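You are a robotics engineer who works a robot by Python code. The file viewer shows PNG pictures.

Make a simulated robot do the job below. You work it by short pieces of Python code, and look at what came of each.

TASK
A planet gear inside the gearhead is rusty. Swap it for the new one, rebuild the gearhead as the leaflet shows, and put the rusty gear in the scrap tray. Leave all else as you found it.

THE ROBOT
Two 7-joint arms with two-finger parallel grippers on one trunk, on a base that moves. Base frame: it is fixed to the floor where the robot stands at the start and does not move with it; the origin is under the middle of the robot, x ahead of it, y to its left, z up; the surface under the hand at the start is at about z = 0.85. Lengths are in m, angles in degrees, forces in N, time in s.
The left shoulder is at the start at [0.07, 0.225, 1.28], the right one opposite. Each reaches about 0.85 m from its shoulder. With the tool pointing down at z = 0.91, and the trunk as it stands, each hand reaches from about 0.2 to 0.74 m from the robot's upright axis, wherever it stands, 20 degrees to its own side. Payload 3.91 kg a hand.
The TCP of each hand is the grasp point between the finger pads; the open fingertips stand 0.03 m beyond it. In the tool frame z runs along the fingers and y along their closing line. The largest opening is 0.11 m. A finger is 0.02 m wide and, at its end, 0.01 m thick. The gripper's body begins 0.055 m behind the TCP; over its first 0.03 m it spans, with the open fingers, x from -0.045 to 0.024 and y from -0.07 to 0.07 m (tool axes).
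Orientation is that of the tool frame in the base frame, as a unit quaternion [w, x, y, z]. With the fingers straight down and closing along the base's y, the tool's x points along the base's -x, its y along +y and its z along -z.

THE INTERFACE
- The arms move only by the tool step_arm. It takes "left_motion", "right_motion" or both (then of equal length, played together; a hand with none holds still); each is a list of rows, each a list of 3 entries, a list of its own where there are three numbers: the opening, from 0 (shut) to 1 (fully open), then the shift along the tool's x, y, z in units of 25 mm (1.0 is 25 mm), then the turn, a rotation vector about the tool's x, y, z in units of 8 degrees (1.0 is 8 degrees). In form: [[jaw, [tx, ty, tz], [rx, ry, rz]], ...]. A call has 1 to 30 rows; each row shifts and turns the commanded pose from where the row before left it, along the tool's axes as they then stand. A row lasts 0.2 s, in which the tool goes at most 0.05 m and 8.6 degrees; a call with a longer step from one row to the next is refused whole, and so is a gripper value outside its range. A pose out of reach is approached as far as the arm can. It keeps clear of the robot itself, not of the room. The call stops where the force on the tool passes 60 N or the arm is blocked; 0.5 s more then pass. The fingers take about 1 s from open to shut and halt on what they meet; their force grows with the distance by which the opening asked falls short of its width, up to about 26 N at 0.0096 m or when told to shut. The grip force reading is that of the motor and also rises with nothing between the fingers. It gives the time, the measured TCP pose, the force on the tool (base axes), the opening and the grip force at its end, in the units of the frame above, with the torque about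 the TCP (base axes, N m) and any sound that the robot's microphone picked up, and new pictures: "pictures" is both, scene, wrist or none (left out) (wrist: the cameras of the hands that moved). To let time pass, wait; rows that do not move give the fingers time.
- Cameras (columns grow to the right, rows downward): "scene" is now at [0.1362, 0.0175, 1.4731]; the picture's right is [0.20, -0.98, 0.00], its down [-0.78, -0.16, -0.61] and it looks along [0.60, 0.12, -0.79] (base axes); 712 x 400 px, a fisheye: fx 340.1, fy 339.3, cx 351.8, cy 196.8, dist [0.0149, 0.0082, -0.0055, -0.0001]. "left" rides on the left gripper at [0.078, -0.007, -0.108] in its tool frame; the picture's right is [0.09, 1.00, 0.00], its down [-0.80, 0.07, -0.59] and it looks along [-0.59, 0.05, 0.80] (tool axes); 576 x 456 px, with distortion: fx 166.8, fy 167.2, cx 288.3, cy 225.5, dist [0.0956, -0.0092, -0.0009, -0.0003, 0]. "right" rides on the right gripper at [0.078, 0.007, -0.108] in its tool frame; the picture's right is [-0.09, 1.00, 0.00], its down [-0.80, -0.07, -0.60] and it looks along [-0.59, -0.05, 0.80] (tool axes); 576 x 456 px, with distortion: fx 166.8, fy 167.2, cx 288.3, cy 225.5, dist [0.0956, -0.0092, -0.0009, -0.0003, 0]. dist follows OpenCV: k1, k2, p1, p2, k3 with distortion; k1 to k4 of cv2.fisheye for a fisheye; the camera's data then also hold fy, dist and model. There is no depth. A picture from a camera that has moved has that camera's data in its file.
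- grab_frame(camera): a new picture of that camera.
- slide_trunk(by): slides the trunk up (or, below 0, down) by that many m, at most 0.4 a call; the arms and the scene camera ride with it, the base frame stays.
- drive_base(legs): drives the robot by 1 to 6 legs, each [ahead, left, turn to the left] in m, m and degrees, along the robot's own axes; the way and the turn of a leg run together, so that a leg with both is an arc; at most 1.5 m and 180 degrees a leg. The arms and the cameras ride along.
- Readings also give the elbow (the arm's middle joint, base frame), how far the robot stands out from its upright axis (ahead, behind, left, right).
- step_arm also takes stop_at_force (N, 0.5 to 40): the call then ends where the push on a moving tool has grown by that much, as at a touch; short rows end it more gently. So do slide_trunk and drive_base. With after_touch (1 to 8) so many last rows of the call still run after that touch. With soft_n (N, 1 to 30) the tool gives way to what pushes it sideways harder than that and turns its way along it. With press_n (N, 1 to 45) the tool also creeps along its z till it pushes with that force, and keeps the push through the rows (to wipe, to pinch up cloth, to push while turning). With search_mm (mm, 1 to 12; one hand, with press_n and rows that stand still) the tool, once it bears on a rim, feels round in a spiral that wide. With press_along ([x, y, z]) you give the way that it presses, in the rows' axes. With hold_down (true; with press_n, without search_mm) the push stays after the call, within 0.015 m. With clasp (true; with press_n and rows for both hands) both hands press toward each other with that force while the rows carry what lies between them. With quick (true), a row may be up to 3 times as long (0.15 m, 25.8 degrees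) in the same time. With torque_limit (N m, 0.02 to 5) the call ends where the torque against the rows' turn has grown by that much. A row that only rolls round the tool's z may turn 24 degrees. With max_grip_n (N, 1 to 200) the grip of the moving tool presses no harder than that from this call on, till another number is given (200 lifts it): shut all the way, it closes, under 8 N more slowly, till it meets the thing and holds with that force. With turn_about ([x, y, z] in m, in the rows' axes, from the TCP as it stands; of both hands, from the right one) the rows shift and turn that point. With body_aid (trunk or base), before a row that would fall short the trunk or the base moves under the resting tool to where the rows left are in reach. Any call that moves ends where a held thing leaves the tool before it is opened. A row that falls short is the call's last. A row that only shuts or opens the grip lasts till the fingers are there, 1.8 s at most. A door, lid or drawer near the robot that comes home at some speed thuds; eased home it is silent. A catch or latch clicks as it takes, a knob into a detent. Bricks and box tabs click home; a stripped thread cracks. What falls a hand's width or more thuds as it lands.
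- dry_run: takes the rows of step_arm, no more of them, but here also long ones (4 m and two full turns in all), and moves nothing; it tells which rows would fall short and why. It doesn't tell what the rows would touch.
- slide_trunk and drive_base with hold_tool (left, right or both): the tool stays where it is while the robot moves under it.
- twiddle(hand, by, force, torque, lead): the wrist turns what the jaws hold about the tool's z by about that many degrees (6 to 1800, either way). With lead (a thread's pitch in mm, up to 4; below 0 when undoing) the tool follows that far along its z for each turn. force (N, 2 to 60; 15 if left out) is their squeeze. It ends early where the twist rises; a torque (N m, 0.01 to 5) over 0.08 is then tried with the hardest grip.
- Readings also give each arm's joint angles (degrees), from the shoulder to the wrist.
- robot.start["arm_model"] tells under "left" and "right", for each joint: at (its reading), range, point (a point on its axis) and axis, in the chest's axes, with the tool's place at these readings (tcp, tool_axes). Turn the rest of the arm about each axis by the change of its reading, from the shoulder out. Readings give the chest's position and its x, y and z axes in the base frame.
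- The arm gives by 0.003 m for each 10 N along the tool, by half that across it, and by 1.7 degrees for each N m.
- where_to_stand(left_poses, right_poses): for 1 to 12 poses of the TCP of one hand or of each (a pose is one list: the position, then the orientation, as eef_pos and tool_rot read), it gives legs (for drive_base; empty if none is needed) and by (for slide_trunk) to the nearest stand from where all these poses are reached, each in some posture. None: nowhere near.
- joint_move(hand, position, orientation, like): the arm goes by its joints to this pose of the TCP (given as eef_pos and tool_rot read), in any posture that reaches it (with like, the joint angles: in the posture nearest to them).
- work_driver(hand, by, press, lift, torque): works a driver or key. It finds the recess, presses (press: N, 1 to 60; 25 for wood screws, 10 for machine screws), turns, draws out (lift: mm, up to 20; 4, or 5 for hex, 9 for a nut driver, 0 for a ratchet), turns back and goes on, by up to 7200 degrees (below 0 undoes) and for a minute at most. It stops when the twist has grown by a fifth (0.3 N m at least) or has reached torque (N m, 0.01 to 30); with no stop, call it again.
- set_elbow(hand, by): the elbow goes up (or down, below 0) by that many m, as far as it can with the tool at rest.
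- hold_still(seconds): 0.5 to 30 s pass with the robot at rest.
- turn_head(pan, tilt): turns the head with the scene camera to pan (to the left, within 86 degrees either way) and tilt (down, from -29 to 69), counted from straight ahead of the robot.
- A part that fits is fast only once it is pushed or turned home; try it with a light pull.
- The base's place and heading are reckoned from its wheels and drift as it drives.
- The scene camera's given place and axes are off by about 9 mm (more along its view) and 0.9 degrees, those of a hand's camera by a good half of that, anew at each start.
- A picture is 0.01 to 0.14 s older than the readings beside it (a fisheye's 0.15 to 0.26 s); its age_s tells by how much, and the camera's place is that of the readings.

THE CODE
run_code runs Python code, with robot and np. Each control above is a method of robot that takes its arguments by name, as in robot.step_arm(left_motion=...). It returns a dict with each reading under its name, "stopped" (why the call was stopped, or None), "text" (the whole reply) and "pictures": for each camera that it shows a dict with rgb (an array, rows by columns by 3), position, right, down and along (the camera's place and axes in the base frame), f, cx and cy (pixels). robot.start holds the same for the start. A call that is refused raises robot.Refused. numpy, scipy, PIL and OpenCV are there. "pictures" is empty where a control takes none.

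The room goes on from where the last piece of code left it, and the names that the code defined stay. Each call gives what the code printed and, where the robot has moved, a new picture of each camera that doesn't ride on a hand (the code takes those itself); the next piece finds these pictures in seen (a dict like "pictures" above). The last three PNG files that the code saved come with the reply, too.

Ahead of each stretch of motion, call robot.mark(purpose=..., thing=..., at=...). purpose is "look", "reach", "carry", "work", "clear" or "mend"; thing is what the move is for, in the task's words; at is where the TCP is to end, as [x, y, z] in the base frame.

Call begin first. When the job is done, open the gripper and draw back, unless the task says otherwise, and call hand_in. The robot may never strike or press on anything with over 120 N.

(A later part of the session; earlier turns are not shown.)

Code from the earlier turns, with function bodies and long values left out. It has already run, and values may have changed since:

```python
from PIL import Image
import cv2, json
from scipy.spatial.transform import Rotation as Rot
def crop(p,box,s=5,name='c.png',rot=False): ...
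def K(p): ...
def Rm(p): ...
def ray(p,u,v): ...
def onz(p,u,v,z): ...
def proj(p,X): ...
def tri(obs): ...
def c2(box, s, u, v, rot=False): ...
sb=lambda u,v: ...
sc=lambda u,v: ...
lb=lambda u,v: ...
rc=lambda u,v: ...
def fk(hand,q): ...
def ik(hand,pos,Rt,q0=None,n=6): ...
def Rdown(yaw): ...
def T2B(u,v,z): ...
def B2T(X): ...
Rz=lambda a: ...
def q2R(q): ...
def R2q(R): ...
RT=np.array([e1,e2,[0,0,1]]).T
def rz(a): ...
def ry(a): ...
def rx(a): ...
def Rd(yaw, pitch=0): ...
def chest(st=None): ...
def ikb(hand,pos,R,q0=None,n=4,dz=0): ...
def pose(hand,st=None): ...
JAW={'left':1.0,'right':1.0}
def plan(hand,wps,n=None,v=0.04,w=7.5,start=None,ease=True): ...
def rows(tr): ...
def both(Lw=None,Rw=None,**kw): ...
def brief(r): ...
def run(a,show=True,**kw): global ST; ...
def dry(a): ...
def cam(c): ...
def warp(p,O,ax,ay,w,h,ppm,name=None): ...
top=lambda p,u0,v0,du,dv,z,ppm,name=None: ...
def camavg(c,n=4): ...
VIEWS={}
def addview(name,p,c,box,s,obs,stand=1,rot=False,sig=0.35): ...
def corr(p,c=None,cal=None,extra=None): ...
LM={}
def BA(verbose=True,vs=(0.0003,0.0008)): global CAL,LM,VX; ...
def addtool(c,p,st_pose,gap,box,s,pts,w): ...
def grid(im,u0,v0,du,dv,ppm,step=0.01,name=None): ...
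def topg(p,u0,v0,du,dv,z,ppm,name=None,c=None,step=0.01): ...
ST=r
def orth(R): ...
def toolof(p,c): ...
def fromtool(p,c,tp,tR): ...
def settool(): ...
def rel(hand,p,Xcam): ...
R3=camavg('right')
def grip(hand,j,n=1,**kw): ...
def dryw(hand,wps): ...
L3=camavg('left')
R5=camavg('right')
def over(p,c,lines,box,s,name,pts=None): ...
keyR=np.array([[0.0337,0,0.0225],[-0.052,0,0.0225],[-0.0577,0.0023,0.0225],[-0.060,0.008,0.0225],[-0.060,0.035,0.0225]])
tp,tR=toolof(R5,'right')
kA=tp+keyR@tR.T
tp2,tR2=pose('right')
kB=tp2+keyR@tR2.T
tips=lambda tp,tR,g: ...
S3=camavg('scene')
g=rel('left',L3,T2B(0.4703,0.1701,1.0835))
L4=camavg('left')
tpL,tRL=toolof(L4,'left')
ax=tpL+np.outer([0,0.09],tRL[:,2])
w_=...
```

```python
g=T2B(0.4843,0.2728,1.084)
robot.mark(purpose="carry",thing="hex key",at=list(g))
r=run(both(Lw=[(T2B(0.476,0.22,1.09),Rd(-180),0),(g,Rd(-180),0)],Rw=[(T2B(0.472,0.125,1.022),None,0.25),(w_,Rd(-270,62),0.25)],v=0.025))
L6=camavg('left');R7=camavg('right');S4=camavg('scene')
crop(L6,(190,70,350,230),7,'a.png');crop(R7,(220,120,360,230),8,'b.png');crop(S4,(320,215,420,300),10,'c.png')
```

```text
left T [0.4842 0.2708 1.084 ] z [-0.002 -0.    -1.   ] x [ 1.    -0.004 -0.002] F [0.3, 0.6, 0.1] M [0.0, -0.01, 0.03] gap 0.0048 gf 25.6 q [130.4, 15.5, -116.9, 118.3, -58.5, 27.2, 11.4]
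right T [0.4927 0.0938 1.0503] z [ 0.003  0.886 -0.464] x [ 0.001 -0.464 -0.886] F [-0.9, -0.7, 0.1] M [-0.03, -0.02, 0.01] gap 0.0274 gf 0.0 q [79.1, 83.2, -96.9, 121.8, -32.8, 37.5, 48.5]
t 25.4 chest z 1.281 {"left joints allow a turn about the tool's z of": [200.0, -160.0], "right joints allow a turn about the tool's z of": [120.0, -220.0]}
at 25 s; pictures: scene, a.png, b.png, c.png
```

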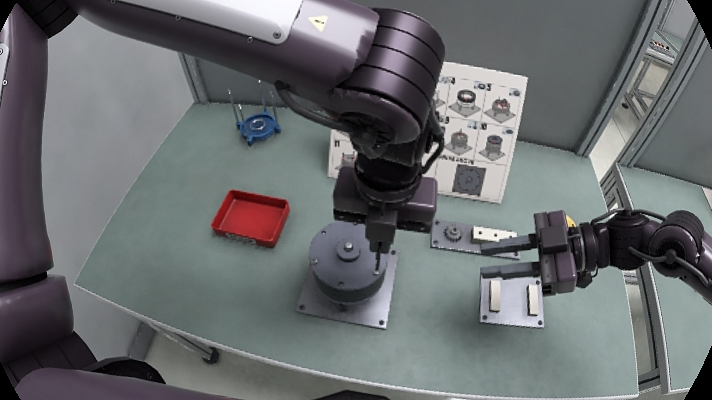

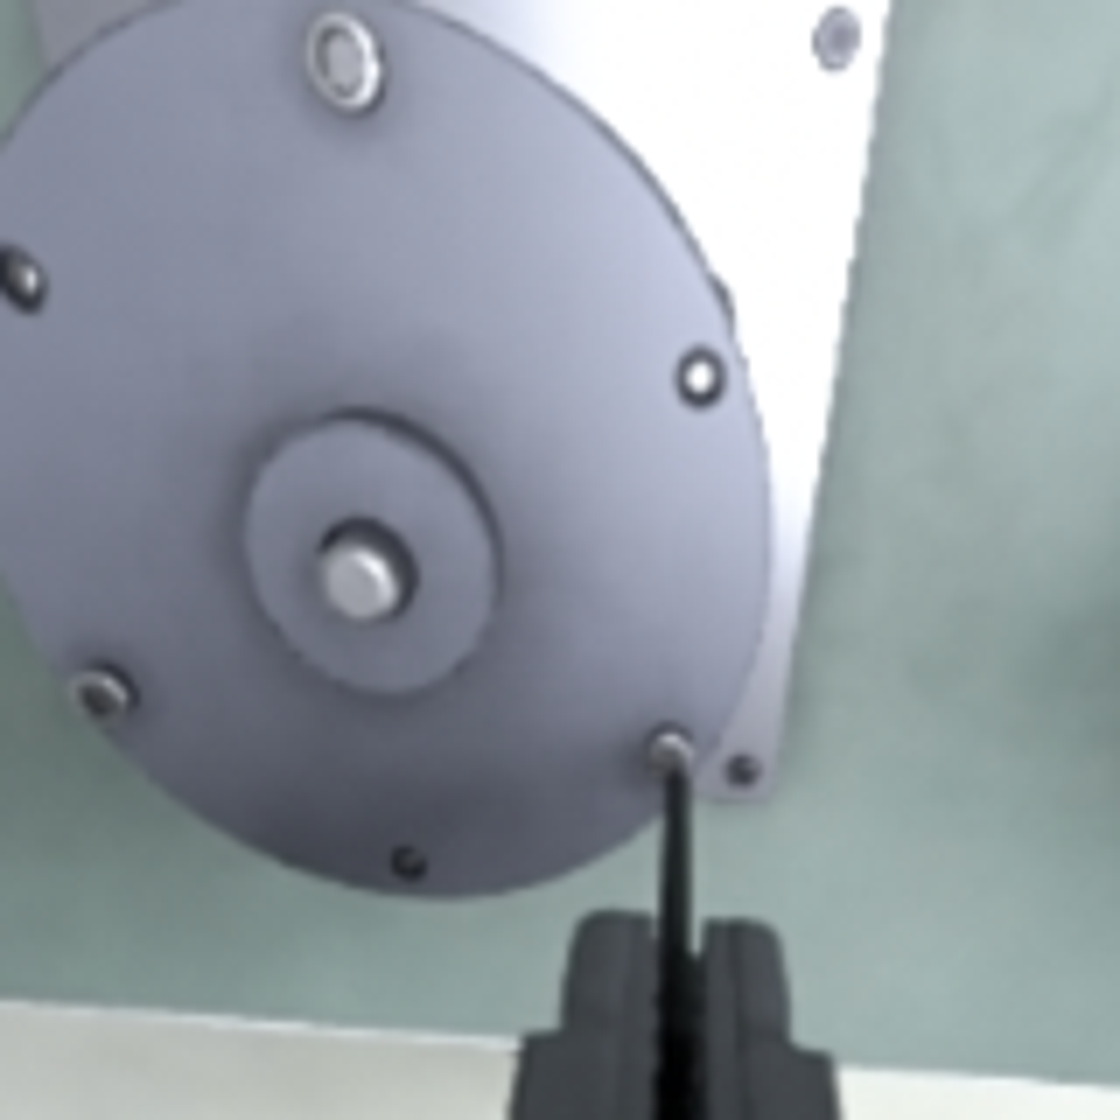

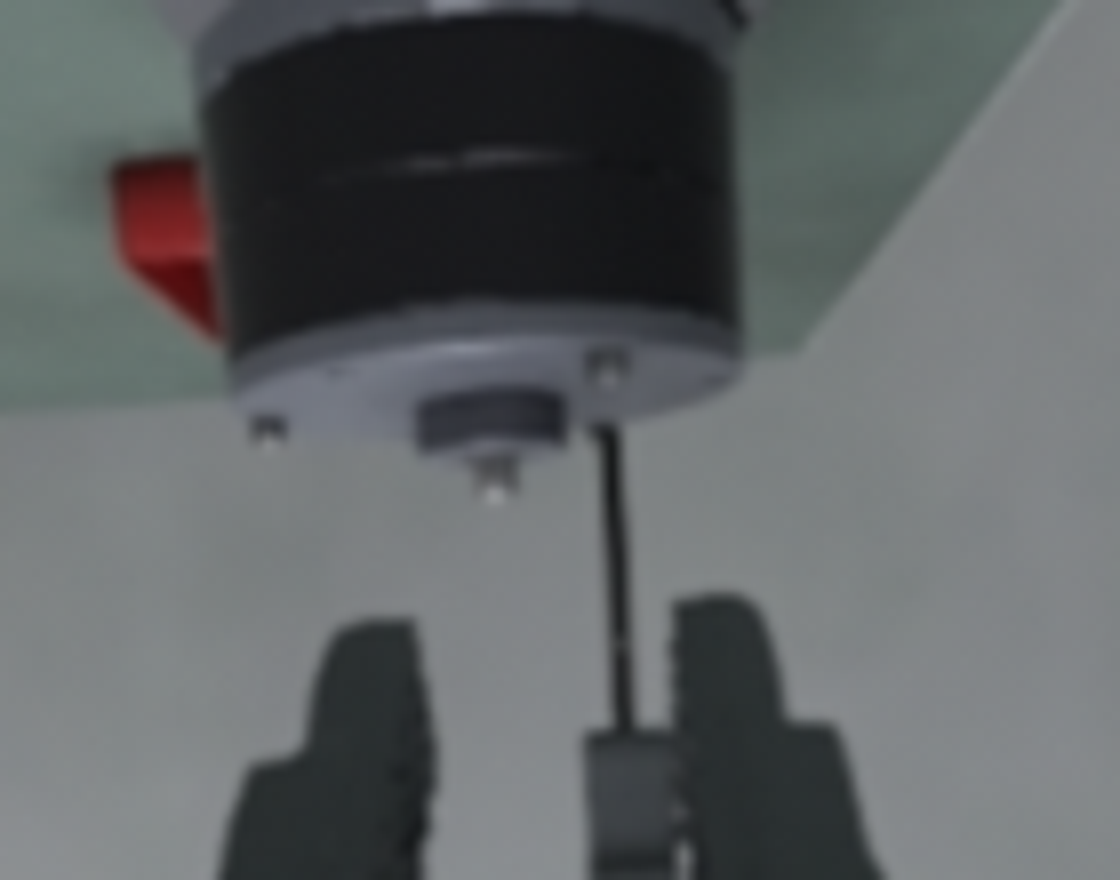

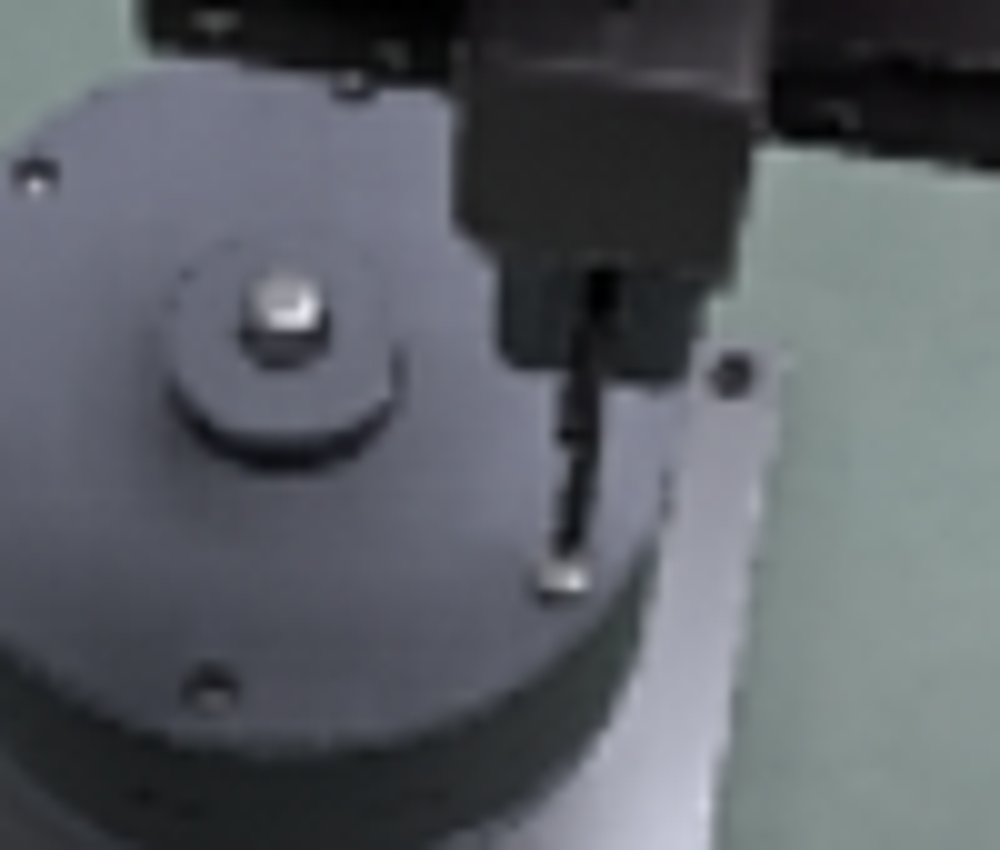

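```python
addview('L3',L3,'left',(150,60,430,280),4,dict(pR=(244,133),shaft=(53,224),sF=(272,347),pF=(150,408),gFR=(400,398),kBL=(838,128),kFL=(769,357),kBR=(1111,152)))
addview('L6',L6,'left',(190,70,350,230),7,dict(sB=(343,62),pB=(22,278),pR=(700,377),shaft=(358,584),sL=(101,693),pF=(408,861),sF=(670,750),gBR=(836,38),gFR=(742,769),tip1=(678,768)))
addview('R7',R7,'right',(220,120,360,230),8,dict(sF=(609,375),sB=(269,441),shaft=(495,496),tip1=(607,426),pR=(335,372)),sig=0.5)
addview('S4',S4,'scene',(320,215,420,300),10,dict(pB=(36,176),shaft=(286,298),pF=(211,688),sF=(564,577),gBR=(733,374),tip1=(569,548)),sig=0.4)
addview('R3',R3,'right',(200,100,380,280),6,dict(kFL=(284,333),kBL=(985,260),keytip=(519,446)))
BA(vs=(0.001,0.0015))
print('tip - screw',B2T(LM['tip1']-LM['sF'])*1000)
def toolv(n):
    V=VIEWS[n];tp,tR=toolof(V['p'],V['cam']);Re=Rot.from_rotvec(VX[n][3:]).as_matrix()
    c0=corr(V['p'],V['cam'])['position'];return c0+VX[n][:3]+Re@(tp-c0),Re@tR
tp,tR=toolv('L6');TIPL=tR.T@(LM['tip1']-tp);print(B2T(tp),'tip in tool',TIPL)
```

```text
R1 rms 0.15 ex mm [ 0.2 -0.5  0.8] deg [-0.02 -0.02 -0.01] {}
L1 rms 0.15 ex mm [ 0.9  0.8 -0.5] deg [-0.   -0.02 -0.01] {}
S1 rms 0.19 ex mm [-0.9 -0.2 -0.4] deg [-0.03  0.03 -0.03] {}
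R2 rms 0.13 ex mm [-0.1  0.7 -0.5] deg [ 0.01  0.02 -0.01] {}
L2 rms 0.23 ex mm [ 0.1 -1.3  0.3] deg [-0.03 -0.02  0.06] {'shaft': (0.2, 0.7)}
S0 rms 0.24 ex mm [ 0.5 -0.2 -0. ] deg [ 0.02 -0.01 -0.02] {'gBR': (-0.1, 0.8)}
L0 rms 0.14 ex mm [ 0.  -0.2 -0.4] deg [-0.01  0.04 -0.01] {}
R0 rms 0.17 ex mm [-0.6  0.5 -0.4] deg [0.01 0.04 0.05] {}
L3 rms 0.20 ex mm [-0.8 -0.7  0.9] deg [-0.02  0.05  0.04] {}
L6 rms 0.24 ex mm [-0.6 -0.2  0.8] deg [ 0.01  0.04 -0.05] {}
R7 rms 0.49 ex mm [-0.3  0.5 -0. ] deg [ 0.   -0.    0.03] {'tip1': (-0.2, -0.8), 'pR': (1.0, 0.2)}
S4 rms 0.36 ex mm [0.5 0.5 0.3] deg [ 0.02 -0.02  0.04] {'sF': (-0.0, -0.8)}
R3 rms 0.10 ex mm [ 1.2  0.2 -0.9] deg [ 0.01 -0.02 -0.01] {}
tool left (0.0095, -0.034850000000000006, 0.03) [-0.2 -0.5]
tool left (-0.0095, -0.034850000000000006, 0.03) [-0.8  0.3]
tool left (0.0095, 0.034850000000000006, 0.03) [ 0.  -0.2]
tool left (-0.0095, 0.034850000000000006, 0.03) [-0.2 -0.4]
tool left (0.0095, -0.056900000000000006, 0.03) [ 0.  -0.8]
tool left (-0.0095, -0.056900000000000006, 0.03) [-0.1  0.1]
tool right (0.0095, -0.05675, 0.03) [-0.5 -0.2]
tool right (-0.0095, -0.05675, 0.03) [0.3 0.2]
tool right (0.0095, 0.05675, 0.03) [ 0.3 -0.1]
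tool right (-0.0095, 0.05675, 0.03) [-0.3  0.2]
tool right (0.0095, -0.02385, 0.03) [-0.6 -0.3]
tool right (-0.0095, -0.02385, 0.03) [0.1 1.2]
tool right (0.0095, 0.02385, 0.03) [0.3 0.1]
scene [1.6 1.  6.7] [ 0.56 -0.04  0.56] sd [1.7 1.8 1.5] [0.17 0.16 0.12]
left [ 2.  -4.2 -2.8] [-0.28  0.07  0.32] sd [0.4 0.4 0.7] [0.09 0.11 0.11]
right [-0.5 -0.3 -2.6] [-0.22  0.09 -0.3 ] sd [0.5 0.5 0.6] [0.13 0.14 0.11]
base [-0.0012 -0.0022  0.0045]
gBL [0.5899 0.3983 0.8632] [0.7 0.7 1.1]
gBR [0.5882 0.2475 0.8632] [0.6 0.6 1.1]
gFL [0.4406 0.4003 0.8632] [0.7 0.7 1.1]
gFR [0.4378 0.2502 0.8631] [0.6 0.6 1.1]
gear [0.6512 0.1263 0.8828] [0.7 1.  1.2]
h1 [0.6506 0.071  0.8852] [0.8 0.9 1.1]
h2 [0.6502 0.0358 0.8852] [0.9 1.  1.1]
h3 [0.6501 0.0009 0.8852] [0.9 1.  1.1]
kBL [0.5651 0.0528 0.8591] [0.6 0.7 1. ]
kBR [ 0.5629 -0.0675  0.8591] [0.8 1.  1. ]
kFL [0.4749 0.0542 0.859 ] [0.6 0.6 1. ]
kFR [ 0.473  -0.0656  0.8591] [0.8 0.9 1. ]
keytip [0.505  0.0405 0.8702] [0.6 0.7 1.1]
pB [0.5443 0.3738 0.9723] [0.5 0.6 0.8]
pF [0.4559 0.3246 0.9724] [0.5 0.5 0.8]
pR [0.5428 0.2722 0.9723] [0.5 0.5 0.7]
rBL [0.6764 0.1611 0.8627] [0.8 0.9 1.1]
rFL [0.6268 0.1618 0.8627] [0.7 0.8 1.1]
rFR [ 0.6242 -0.0182  0.8627] [0.8 1.  1.2]
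sB [0.5728 0.3224 0.9774] [0.5 0.6 0.8]
sF [0.4845 0.2729 0.9773] [0.5 0.5 0.7]
sL [0.4858 0.3746 0.9773] [0.5 0.6 0.8]
shaft [0.5144 0.3236 0.9961] [0.5 0.5 0.7]
tip1 [0.4849 0.2718 0.9863] [0.6 0.6 1.1]
tip - screw [ 0.40911268 -1.0676056   8.98517789]
[0.48342219 0.27166702 1.08548751] tip in tool [ 1.74277017e-03 -2.58066843e-05  9.92140750e-02]
at 25 s; pictures: none, as the robot has not moved
```

```python
def nudge(hand,dT,jaw=None,n=1,show=False,**kw):
    p,R=pose(hand);d=R.T@(RT@np.array(dT))/0.025/n
    return run({hand+'_motion':[[JAW[hand] if jaw is None else jaw,[float(x) for x in d],[0,0,0]]]*n},show=show,**kw)
robot.mark(purpose="work",thing="front screw",at=list(T2B(0.4843,0.2728,1.073)))
nudge('left',[-0.0003,0.0011,-0.003],show=True)
r=robot.work_driver(hand='left',by=-150,press=10,lift=5,torque=2.0);ST=r
print(r['text'])
L7=camavg('left');R8=camavg('right')
crop(L7,(190,70,390,270),5,'a.png');crop(R8,(220,120,360,230),8,'b.png')
```

```text
left T [0.4857 0.2725 1.0815] z [-0.002 -0.    -1.   ] x [ 1.    -0.002 -0.002] F [0.6, -0.1, -0.3] M [0.02, -0.02, 0.03] gap 0.0048 gf 26.2 q [130.1, 15.7, -117.1, 118.4, -58.4, 26.8, 11.3]
right T [0.4926 0.0941 1.0506] z [ 0.004  0.882 -0.471] x [ 0.001 -0.471 -0.882] F [0.1, -0.6, 0.3] M [0.03, -0.03, 0.01] gap 0.0274 gf 0.1 q [79.3, 83.2, -96.7, 122.0, -33.2, 37.1, 48.6]
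t 26.1 chest z 1.281 {"left joints allow a turn about the tool's z of": [200.0, -160.0]}
time: 65.5
left_eef_pos: [0.5509, 0.0761, 1.0744]
left_tool_rot: [0.004, 0.96, -0.278, -0.004]
left_ft_force: [-0.6, 0.5, 0.6]
left_wrist_torque: [0.01, 0.0, -0.01]
left_finger_gap: 0.0048
left_gripper_force: 25.6
left_joint angles: [124.8, 18.1, -113.0, 118.1, -63.7, 23.9, -1.2]
left_elbow: [0.5969, 0.353, 1.4399]
right_eef_pos: [0.4926, -0.0952, 1.0508]
right_tool_rot: [0.428, -0.48, 0.71, 0.286]
right_ft_force: [-0.6, 0.0, -0.2]
right_wrist_torque: [0.0, 0.01, -0.03]
right_finger_gap: 0.0274
right_gripper_force: 0.1
right_joint angles: [79.4, 83.3, -96.6, 122.1, -33.4, 37.3, 48.7]
right_elbow: [0.1119, -0.3384, 1.2698]
trunk travel left (down, up): [-0.774, 0.166]
robot x, y, heading: [0.1928, 0.1899, -21.9]
stands out: [0.477, 0.265, 0.366, 0.591]
chest position: [0.1973, 0.1885, 1.2799]
chest axes: [[0.9266, -0.3761, -0.0033], [0.3761, 0.9266, 0.0015], [0.0025, -0.0026, 1.0]]
head pan, tilt: [11.4, 52.4]
turned: -149.0
at 66 s; pictures: scene, a.png, b.png
```

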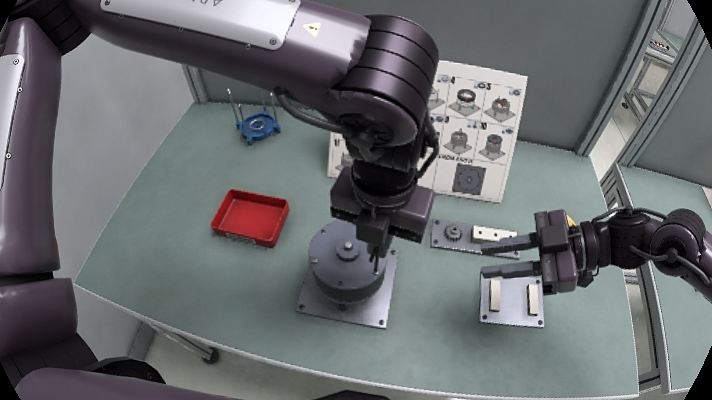

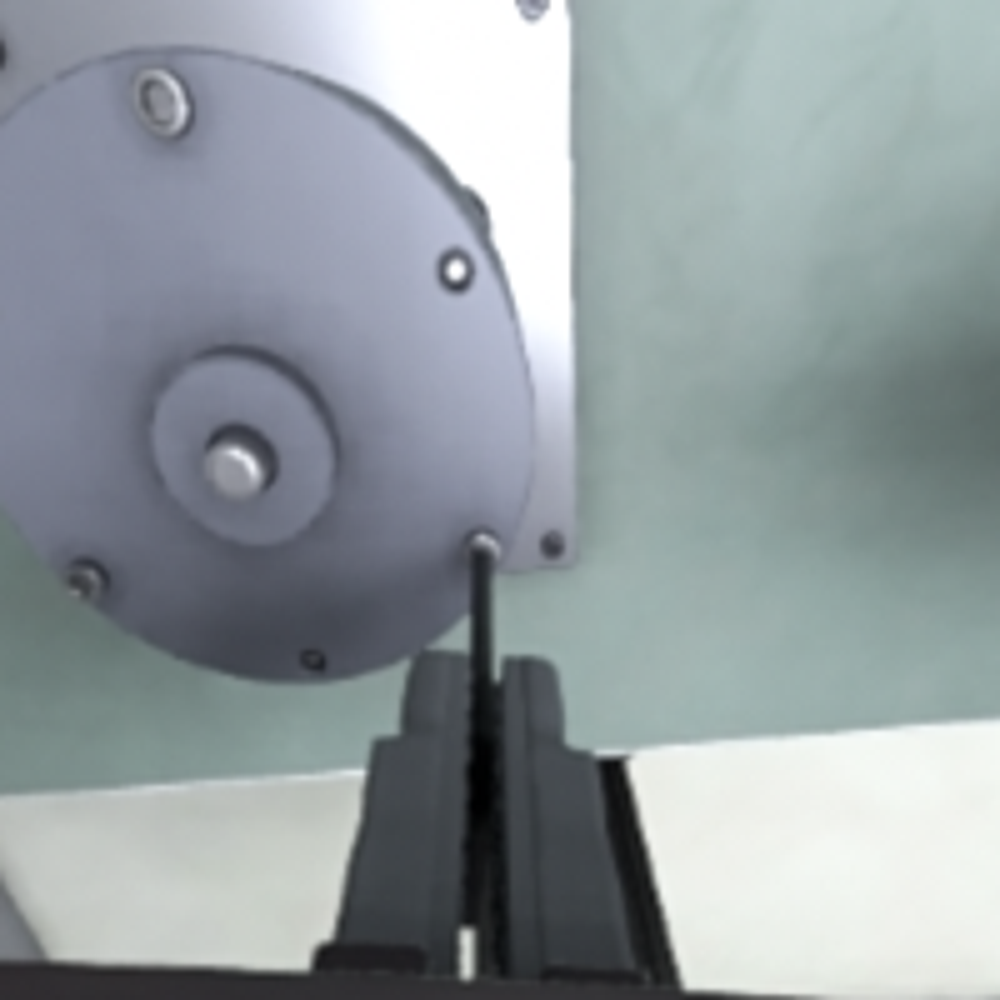

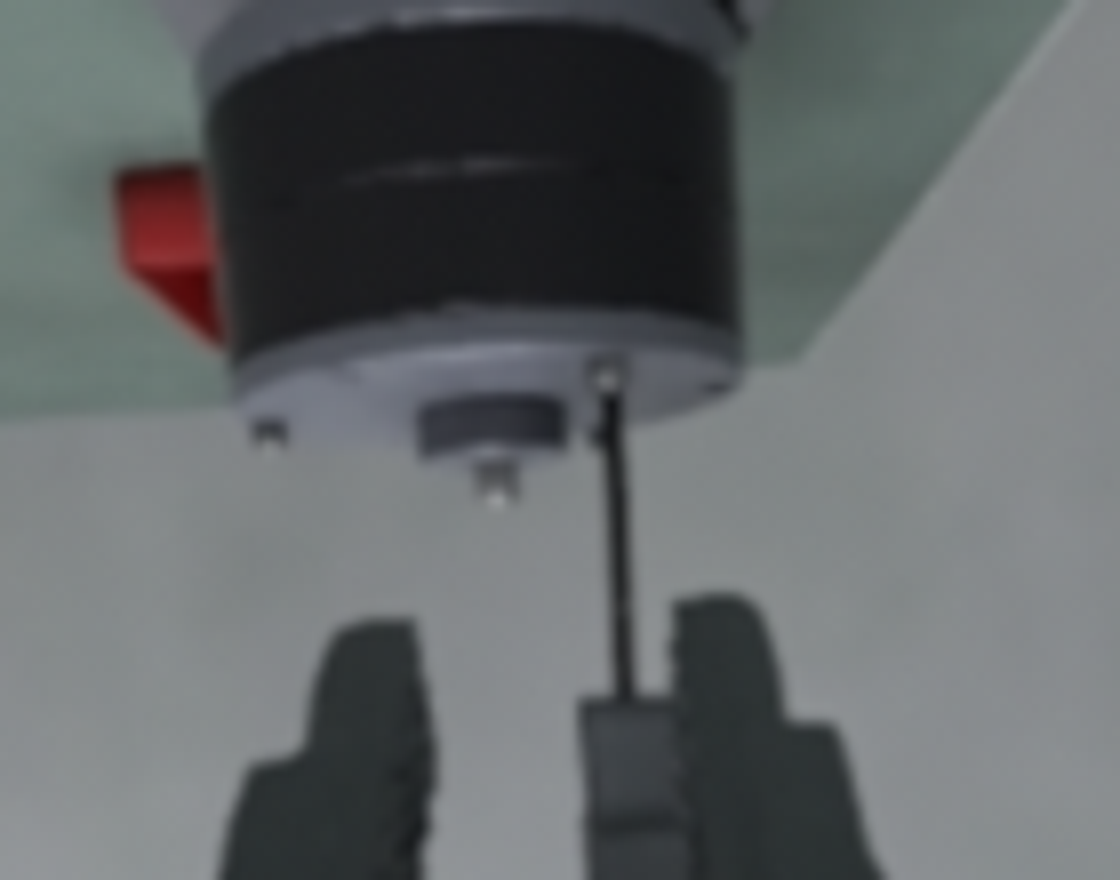

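```python
def overscrew(k,h=0.007,R=None):
    R=Rd(-180) if R is None else R
    return LM[k]+[0,0,h]-R@TIPL+[0,0,-0.001]
p0,R0=pose('left');g=overscrew('sB')
robot.mark(purpose="carry",thing="hex key",at=list(g))
r=run(both(Lw=[(p0+[0,0,0.012],R0,0,0.012),((p0+g)/2+[0,0,0.017],Rd(-184),0),(g+[0,0,0.006],Rd(-180),0),(g,None,0,0.008)],v=0.025))
L8=camavg('left');R9=camavg('right');S5=camavg('scene')
crop(L8,(210,140,370,270),7,'a.png');crop(R9,(220,120,360,230),8,'b.png');crop(S5,(300,190,400,290),10,'c.png')
```

```text
left T [0.5719 0.323  1.0836] z [ 0.005 -0.005 -1.   ] x [ 1.    -0.008  0.005] F [-0.2, -0.4, -0.3] M [0.0, 0.0, -0.02] gap 0.0048 gf 26.7 q [124.3, 21.9, -119.3, 104.7, -66.7, 26.3, -9.8]
right T [0.4929 0.0939 1.0506] z [ 0.008  0.883 -0.47 ] x [ 0.001 -0.47  -0.883] F [0.3, -1.0, -0.7] M [0.03, 0.01, -0.01] gap 0.0274 gf 0.1 q [79.4, 83.4, -96.6, 122.1, -33.3, 37.3, 48.7]
t 67.2 chest z 1.2792 {"left joints allow a turn about the tool's z of": [170.0, -180.0]}
at 67 s; pictures: scene, a.png, b.png, c.png
```

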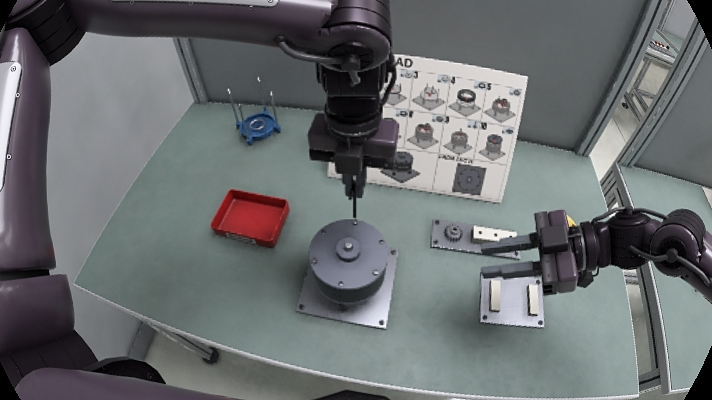

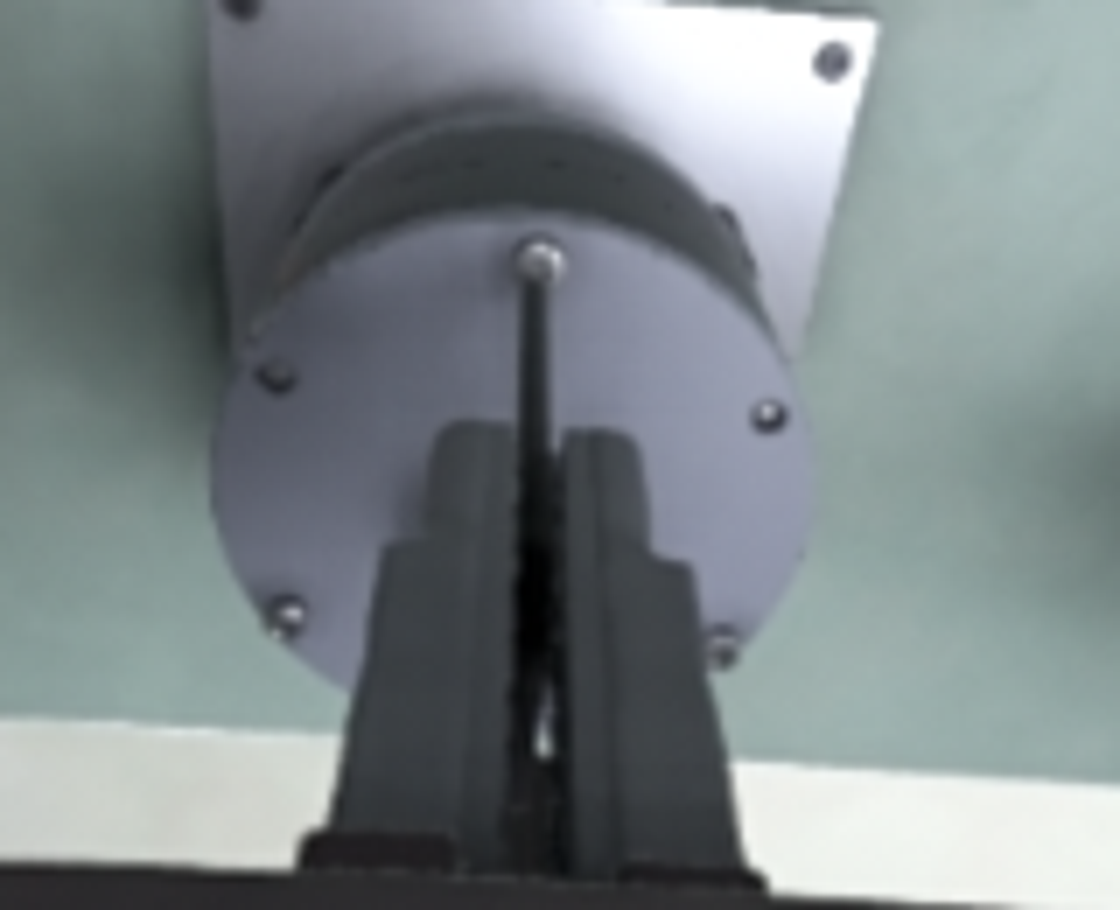

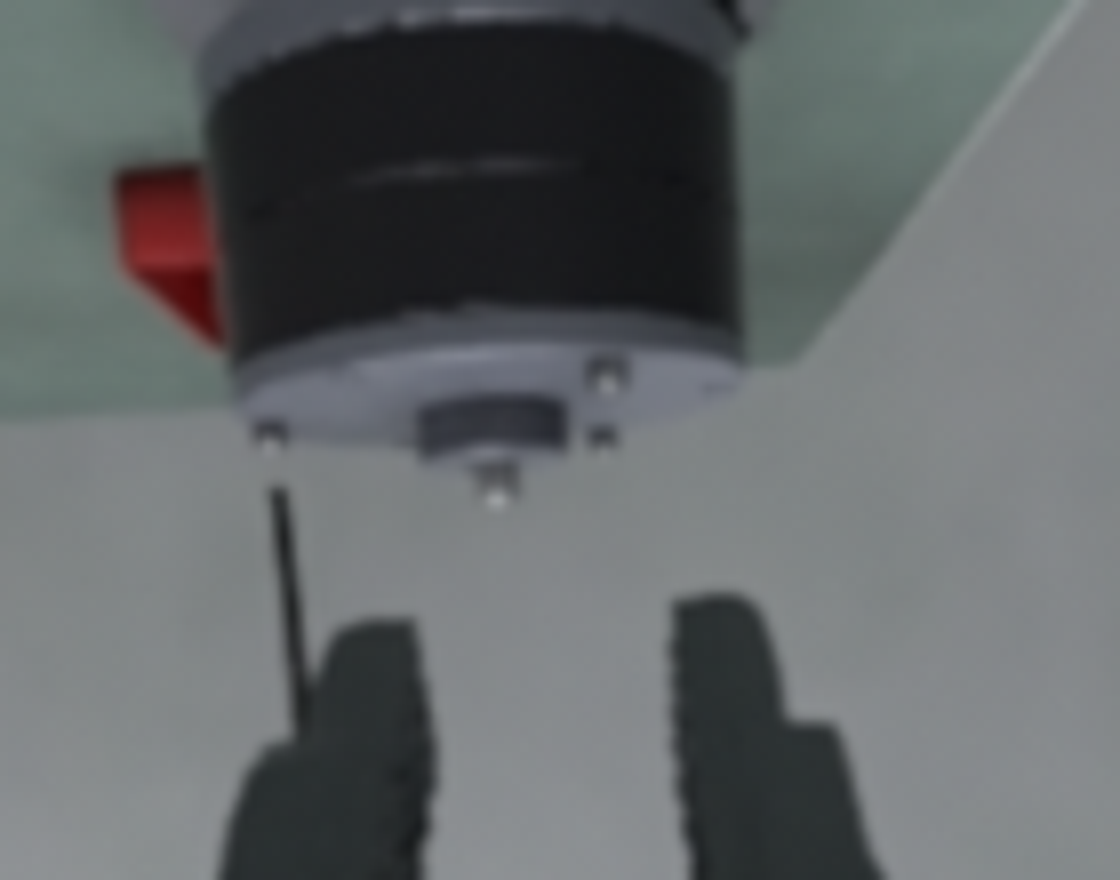

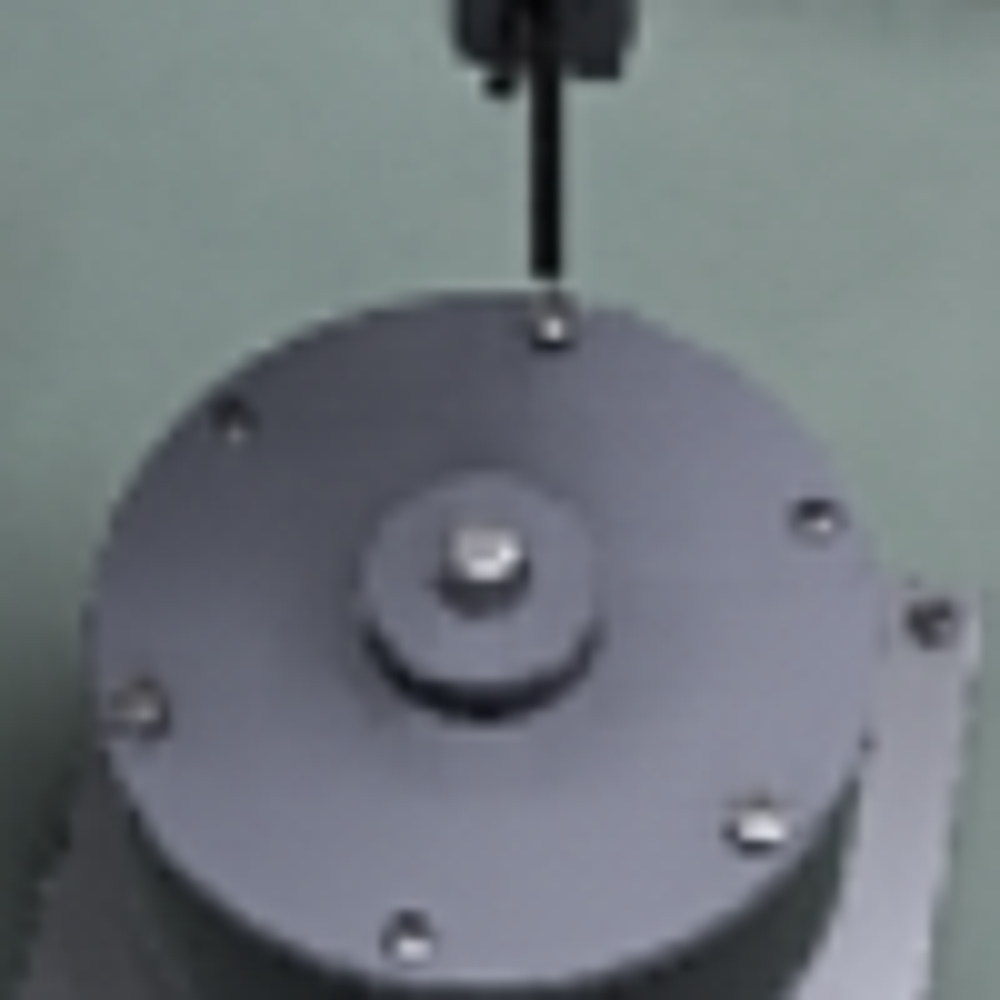

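```python
def diff3(X,obs):
    """obs: (picture, cam, scale, (u,v) ref, (u,v) other[, weight]); returns other-ref in table axes"""
    A=[];b=[]
    for o in obs:
        p,c,s,a0,a1=o[:5];wt=o[5] if len(o)>5 else 1
        q=corr(p,c);J=((proj(q,X+np.eye(3)*0.004)-proj(q,X))/0.004).T
        A.append(J*wt);b.append((np.array(a1,float)-a0)/s*wt)
    A=np.vstack(A);b=np.concatenate(b);d=np.linalg.lstsq(A,b,rcond=None)[0]
    print('offset mm',(B2T(d)*1000).round(1),'res px',(A@d-b).round(1));return B2T(d)
d=diff3(LM['sB'],[(L8,'left',7,(541,259),(534,279)),(R9,'right',8,(270,444),(277,487)),(S5,'scene',10,(553,320),(546,277))])
robot.mark(purpose="work",thing="back screw",at=list(overscrew('sB',-0.002)))
nudge('left',[-d[0],-d[1],0.005-d[2]])
r=robot.work_driver(hand='left',by=-120,press=10,lift=5,torque=2.0);ST=r
brief(r)
```

```text
offset mm [ 0.4  1.4 11.1] res px [-0.  -0.  -0.3  0.3 -0.1  0.4]
left T [0.5735 0.3235 1.0744] z [-0.008 -0.001 -1.   ] x [ 0.998 -0.057 -0.008] F [0.1, -0.1, -0.6] M [-0.03, -0.02, 0.01] gap 0.0048 gf 26.3 q [117.0, 23.5, -112.3, 102.2, -74.1, 21.9, -15.9]
right T [0.4932 0.0937 1.0506] z [ 0.004  0.882 -0.471] x [ 0.001 -0.471 -0.882] F [0.2, 0.0, -0.1] M [0.02, 0.01, -0.05] gap 0.0274 gf 0.0 q [79.4, 83.4, -96.6, 122.1, -33.4, 37.3, 48.7]
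t 128.1 chest z 1.2792 {'turned': -119.0}
at 128 s; pictures: scene
```

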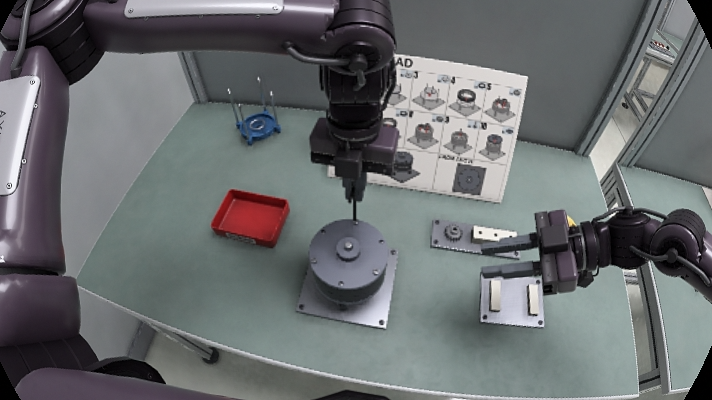

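```python
p0,R0=pose('left');TIPL=np.array([0.0015,0,0.0965]);g=overscrew('sL')
robot.mark(purpose="carry",thing="hex key",at=list(g))
r=run(both(Lw=[(p0+[0,0,0.010],R0,0,0.012),((p0+g)/2+[0,0,0.017],Rd(-182),0),(g+[0,0,0.006],Rd(-180),0),(g,None,0,0.008)],v=0.025))
L9=camavg('left');R10=camavg('right');S6=camavg('scene')
crop(L9,(240,100,400,230),7,'a.png');crop(R10,(250,130,340,220),11,'b.png');crop(S6,(285,215,385,300),10,'c.png')
```

```text
left T [0.4831 0.374  1.0801] z [ 0.002  0.002 -1.   ] x [1.    0.002 0.002] F [1.1, -0.3, -0.1] M [-0.01, 0.03, 0.02] gap 0.0048 gf 25.8 q [127.4, 37.1, -116.4, 127.4, -70.3, 21.4, -2.2]
right T [0.4942 0.0954 1.0497] z [ 0.004  0.882 -0.471] x [ 0.001 -0.471 -0.882] F [-0.7, 0.1, 0.1] M [0.03, 0.01, 0.0] gap 0.0274 gf 0.0 q [79.5, 83.4, -96.5, 122.1, -33.5, 37.4, 48.8]
t 130.0 chest z 1.2776 {"left joints allow a turn about the tool's z of": [170.0, -170.0]}
at 130 s; pictures: scene, a.png, b.png, c.png
```

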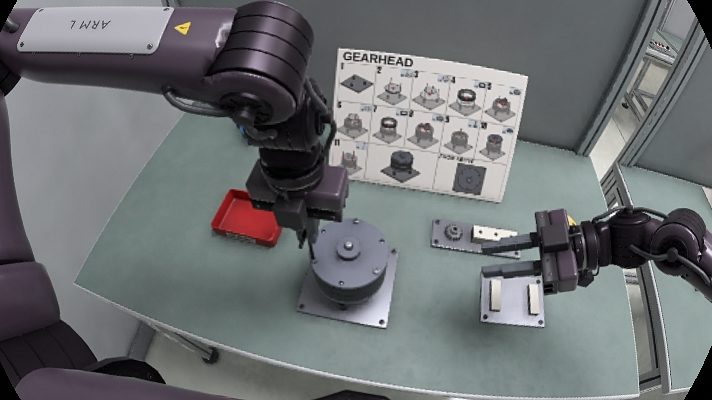

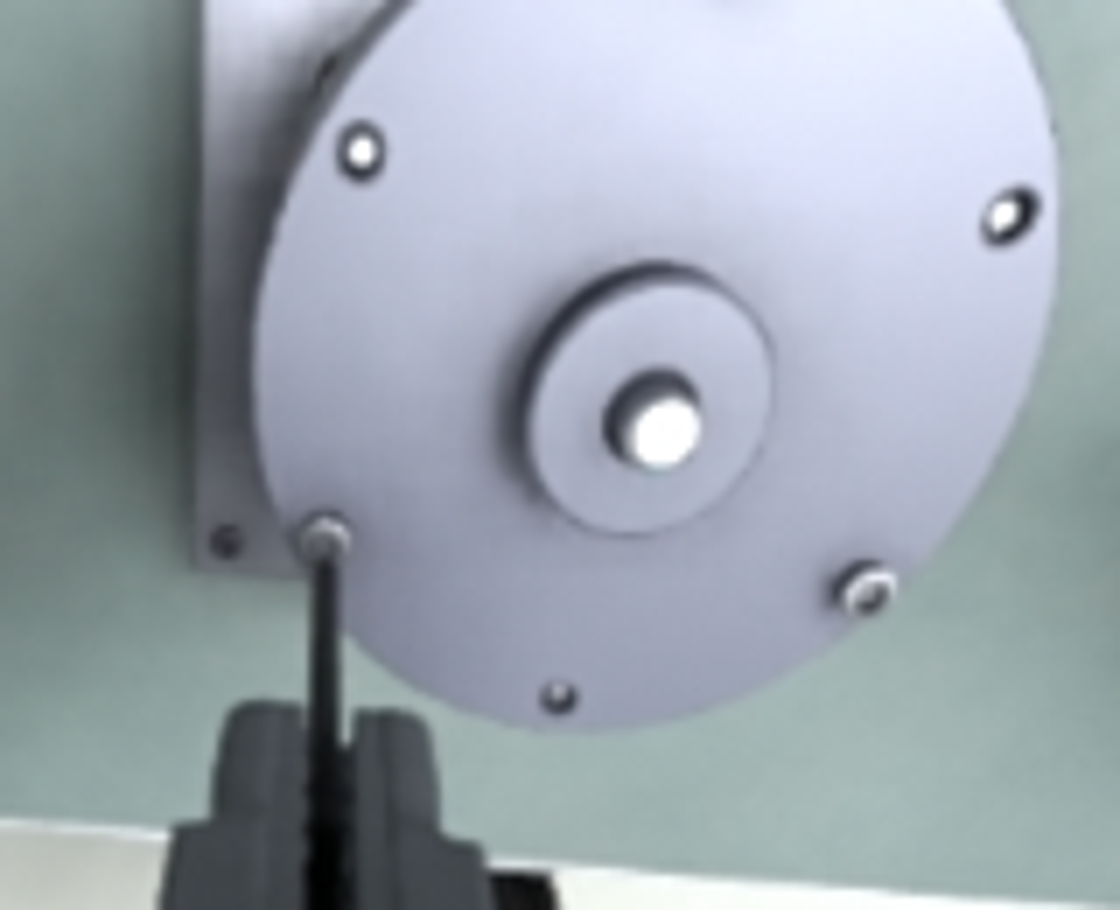

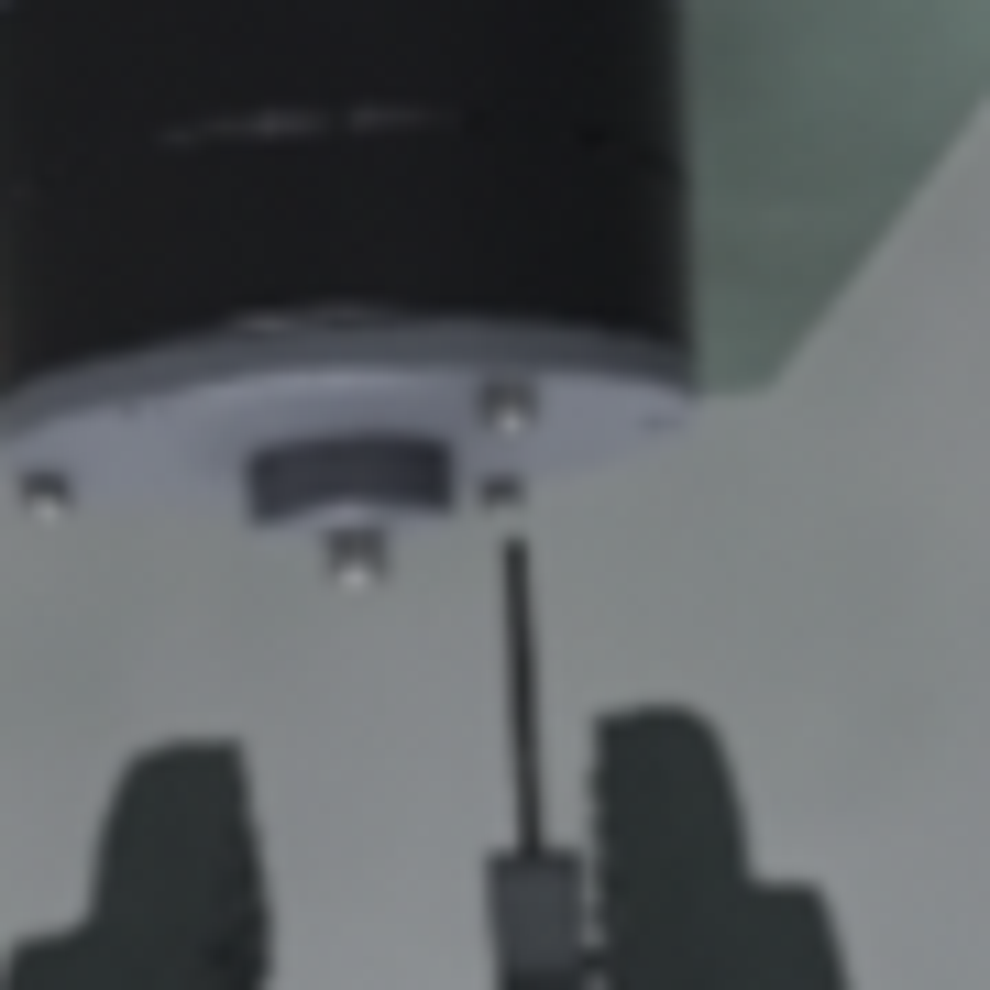

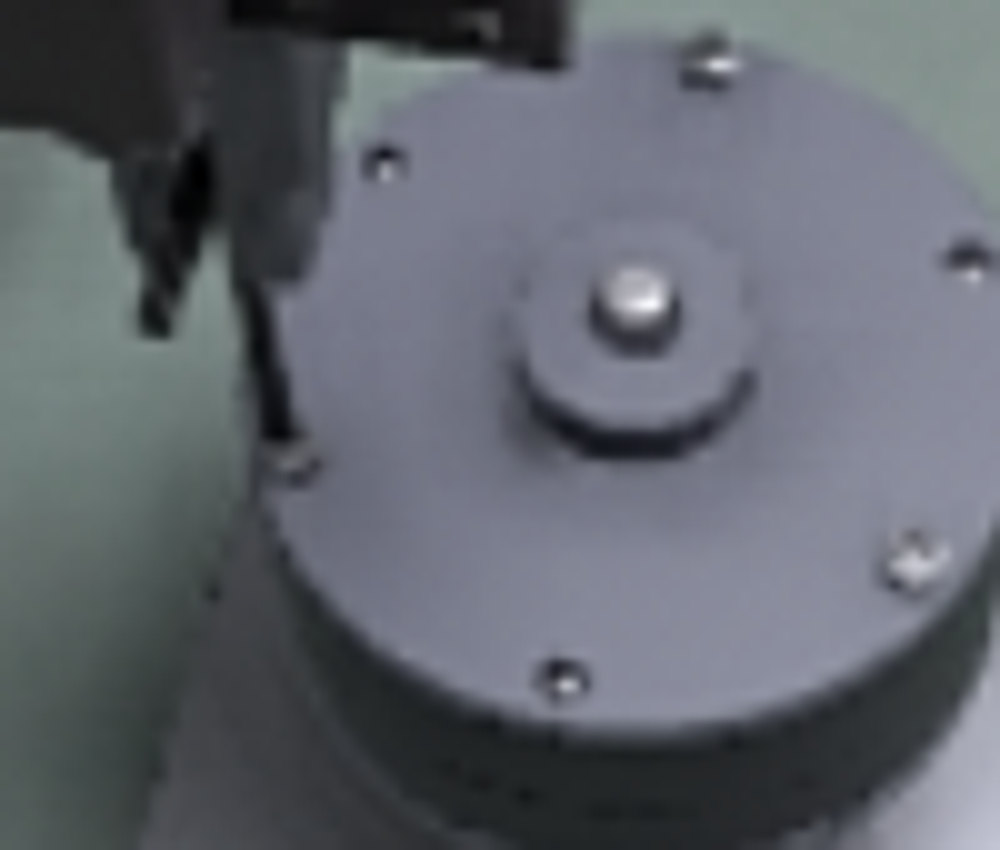

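```python
d=diff3(LM['sL'],[(L9,'left',7,(326,538),(324,558)),(R10,'right',11,(502,501),(514,538)),(S6,'scene',10,(291,457),(281,438),0.5)])
robot.mark(purpose="work",thing="left screw",at=list(overscrew('sL',-0.002)))
nudge('left',[-d[0],-d[1],0.005-d[2]])
r=robot.work_driver(hand='left',by=-110,press=10,lift=5,torque=2.0);ST=r
brief(r)
L10=camavg('left');R11=camavg('right')
crop(L10,(240,100,400,230),7,'a.png');crop(R11,(250,130,340,220),11,'b.png')
```

```text
offset mm [-1.1  0.3  7.6] res px [-0.1  0.2 -0.4 -0.1  0.1  0.1]
STOPPED: the bit has found no recess
left T [0.4862 0.3734 1.0733] z [ 0.022 -0.001 -1.   ] x [ 0.372 -0.928  0.009] F [0.1, 1.7, 6.6] M [0.09, -0.02, -0.02] gap 0.0048 gf 25.7 q [135.1, 32.9, -126.5, 128.2, -60.1, 22.2, -68.1]
right T [0.4929 0.0941 1.0503] z [ 0.004  0.882 -0.471] x [ 0.001 -0.471 -0.882] F [-0.5, -0.2, 0.6] M [0.01, -0.02, 0.02] gap 0.0274 gf 0.1 q [79.5, 83.3, -96.5, 122.0, -33.4, 37.4, 48.8]
t 180.8 chest z 1.2795 {'left_mean force': [-0.04, 0.69, 4.47], 'right_mean force': [0.11, 0.07, 0.1], 'turned': 0.0}
at 181 s; pictures: scene, a.png, b.png
```

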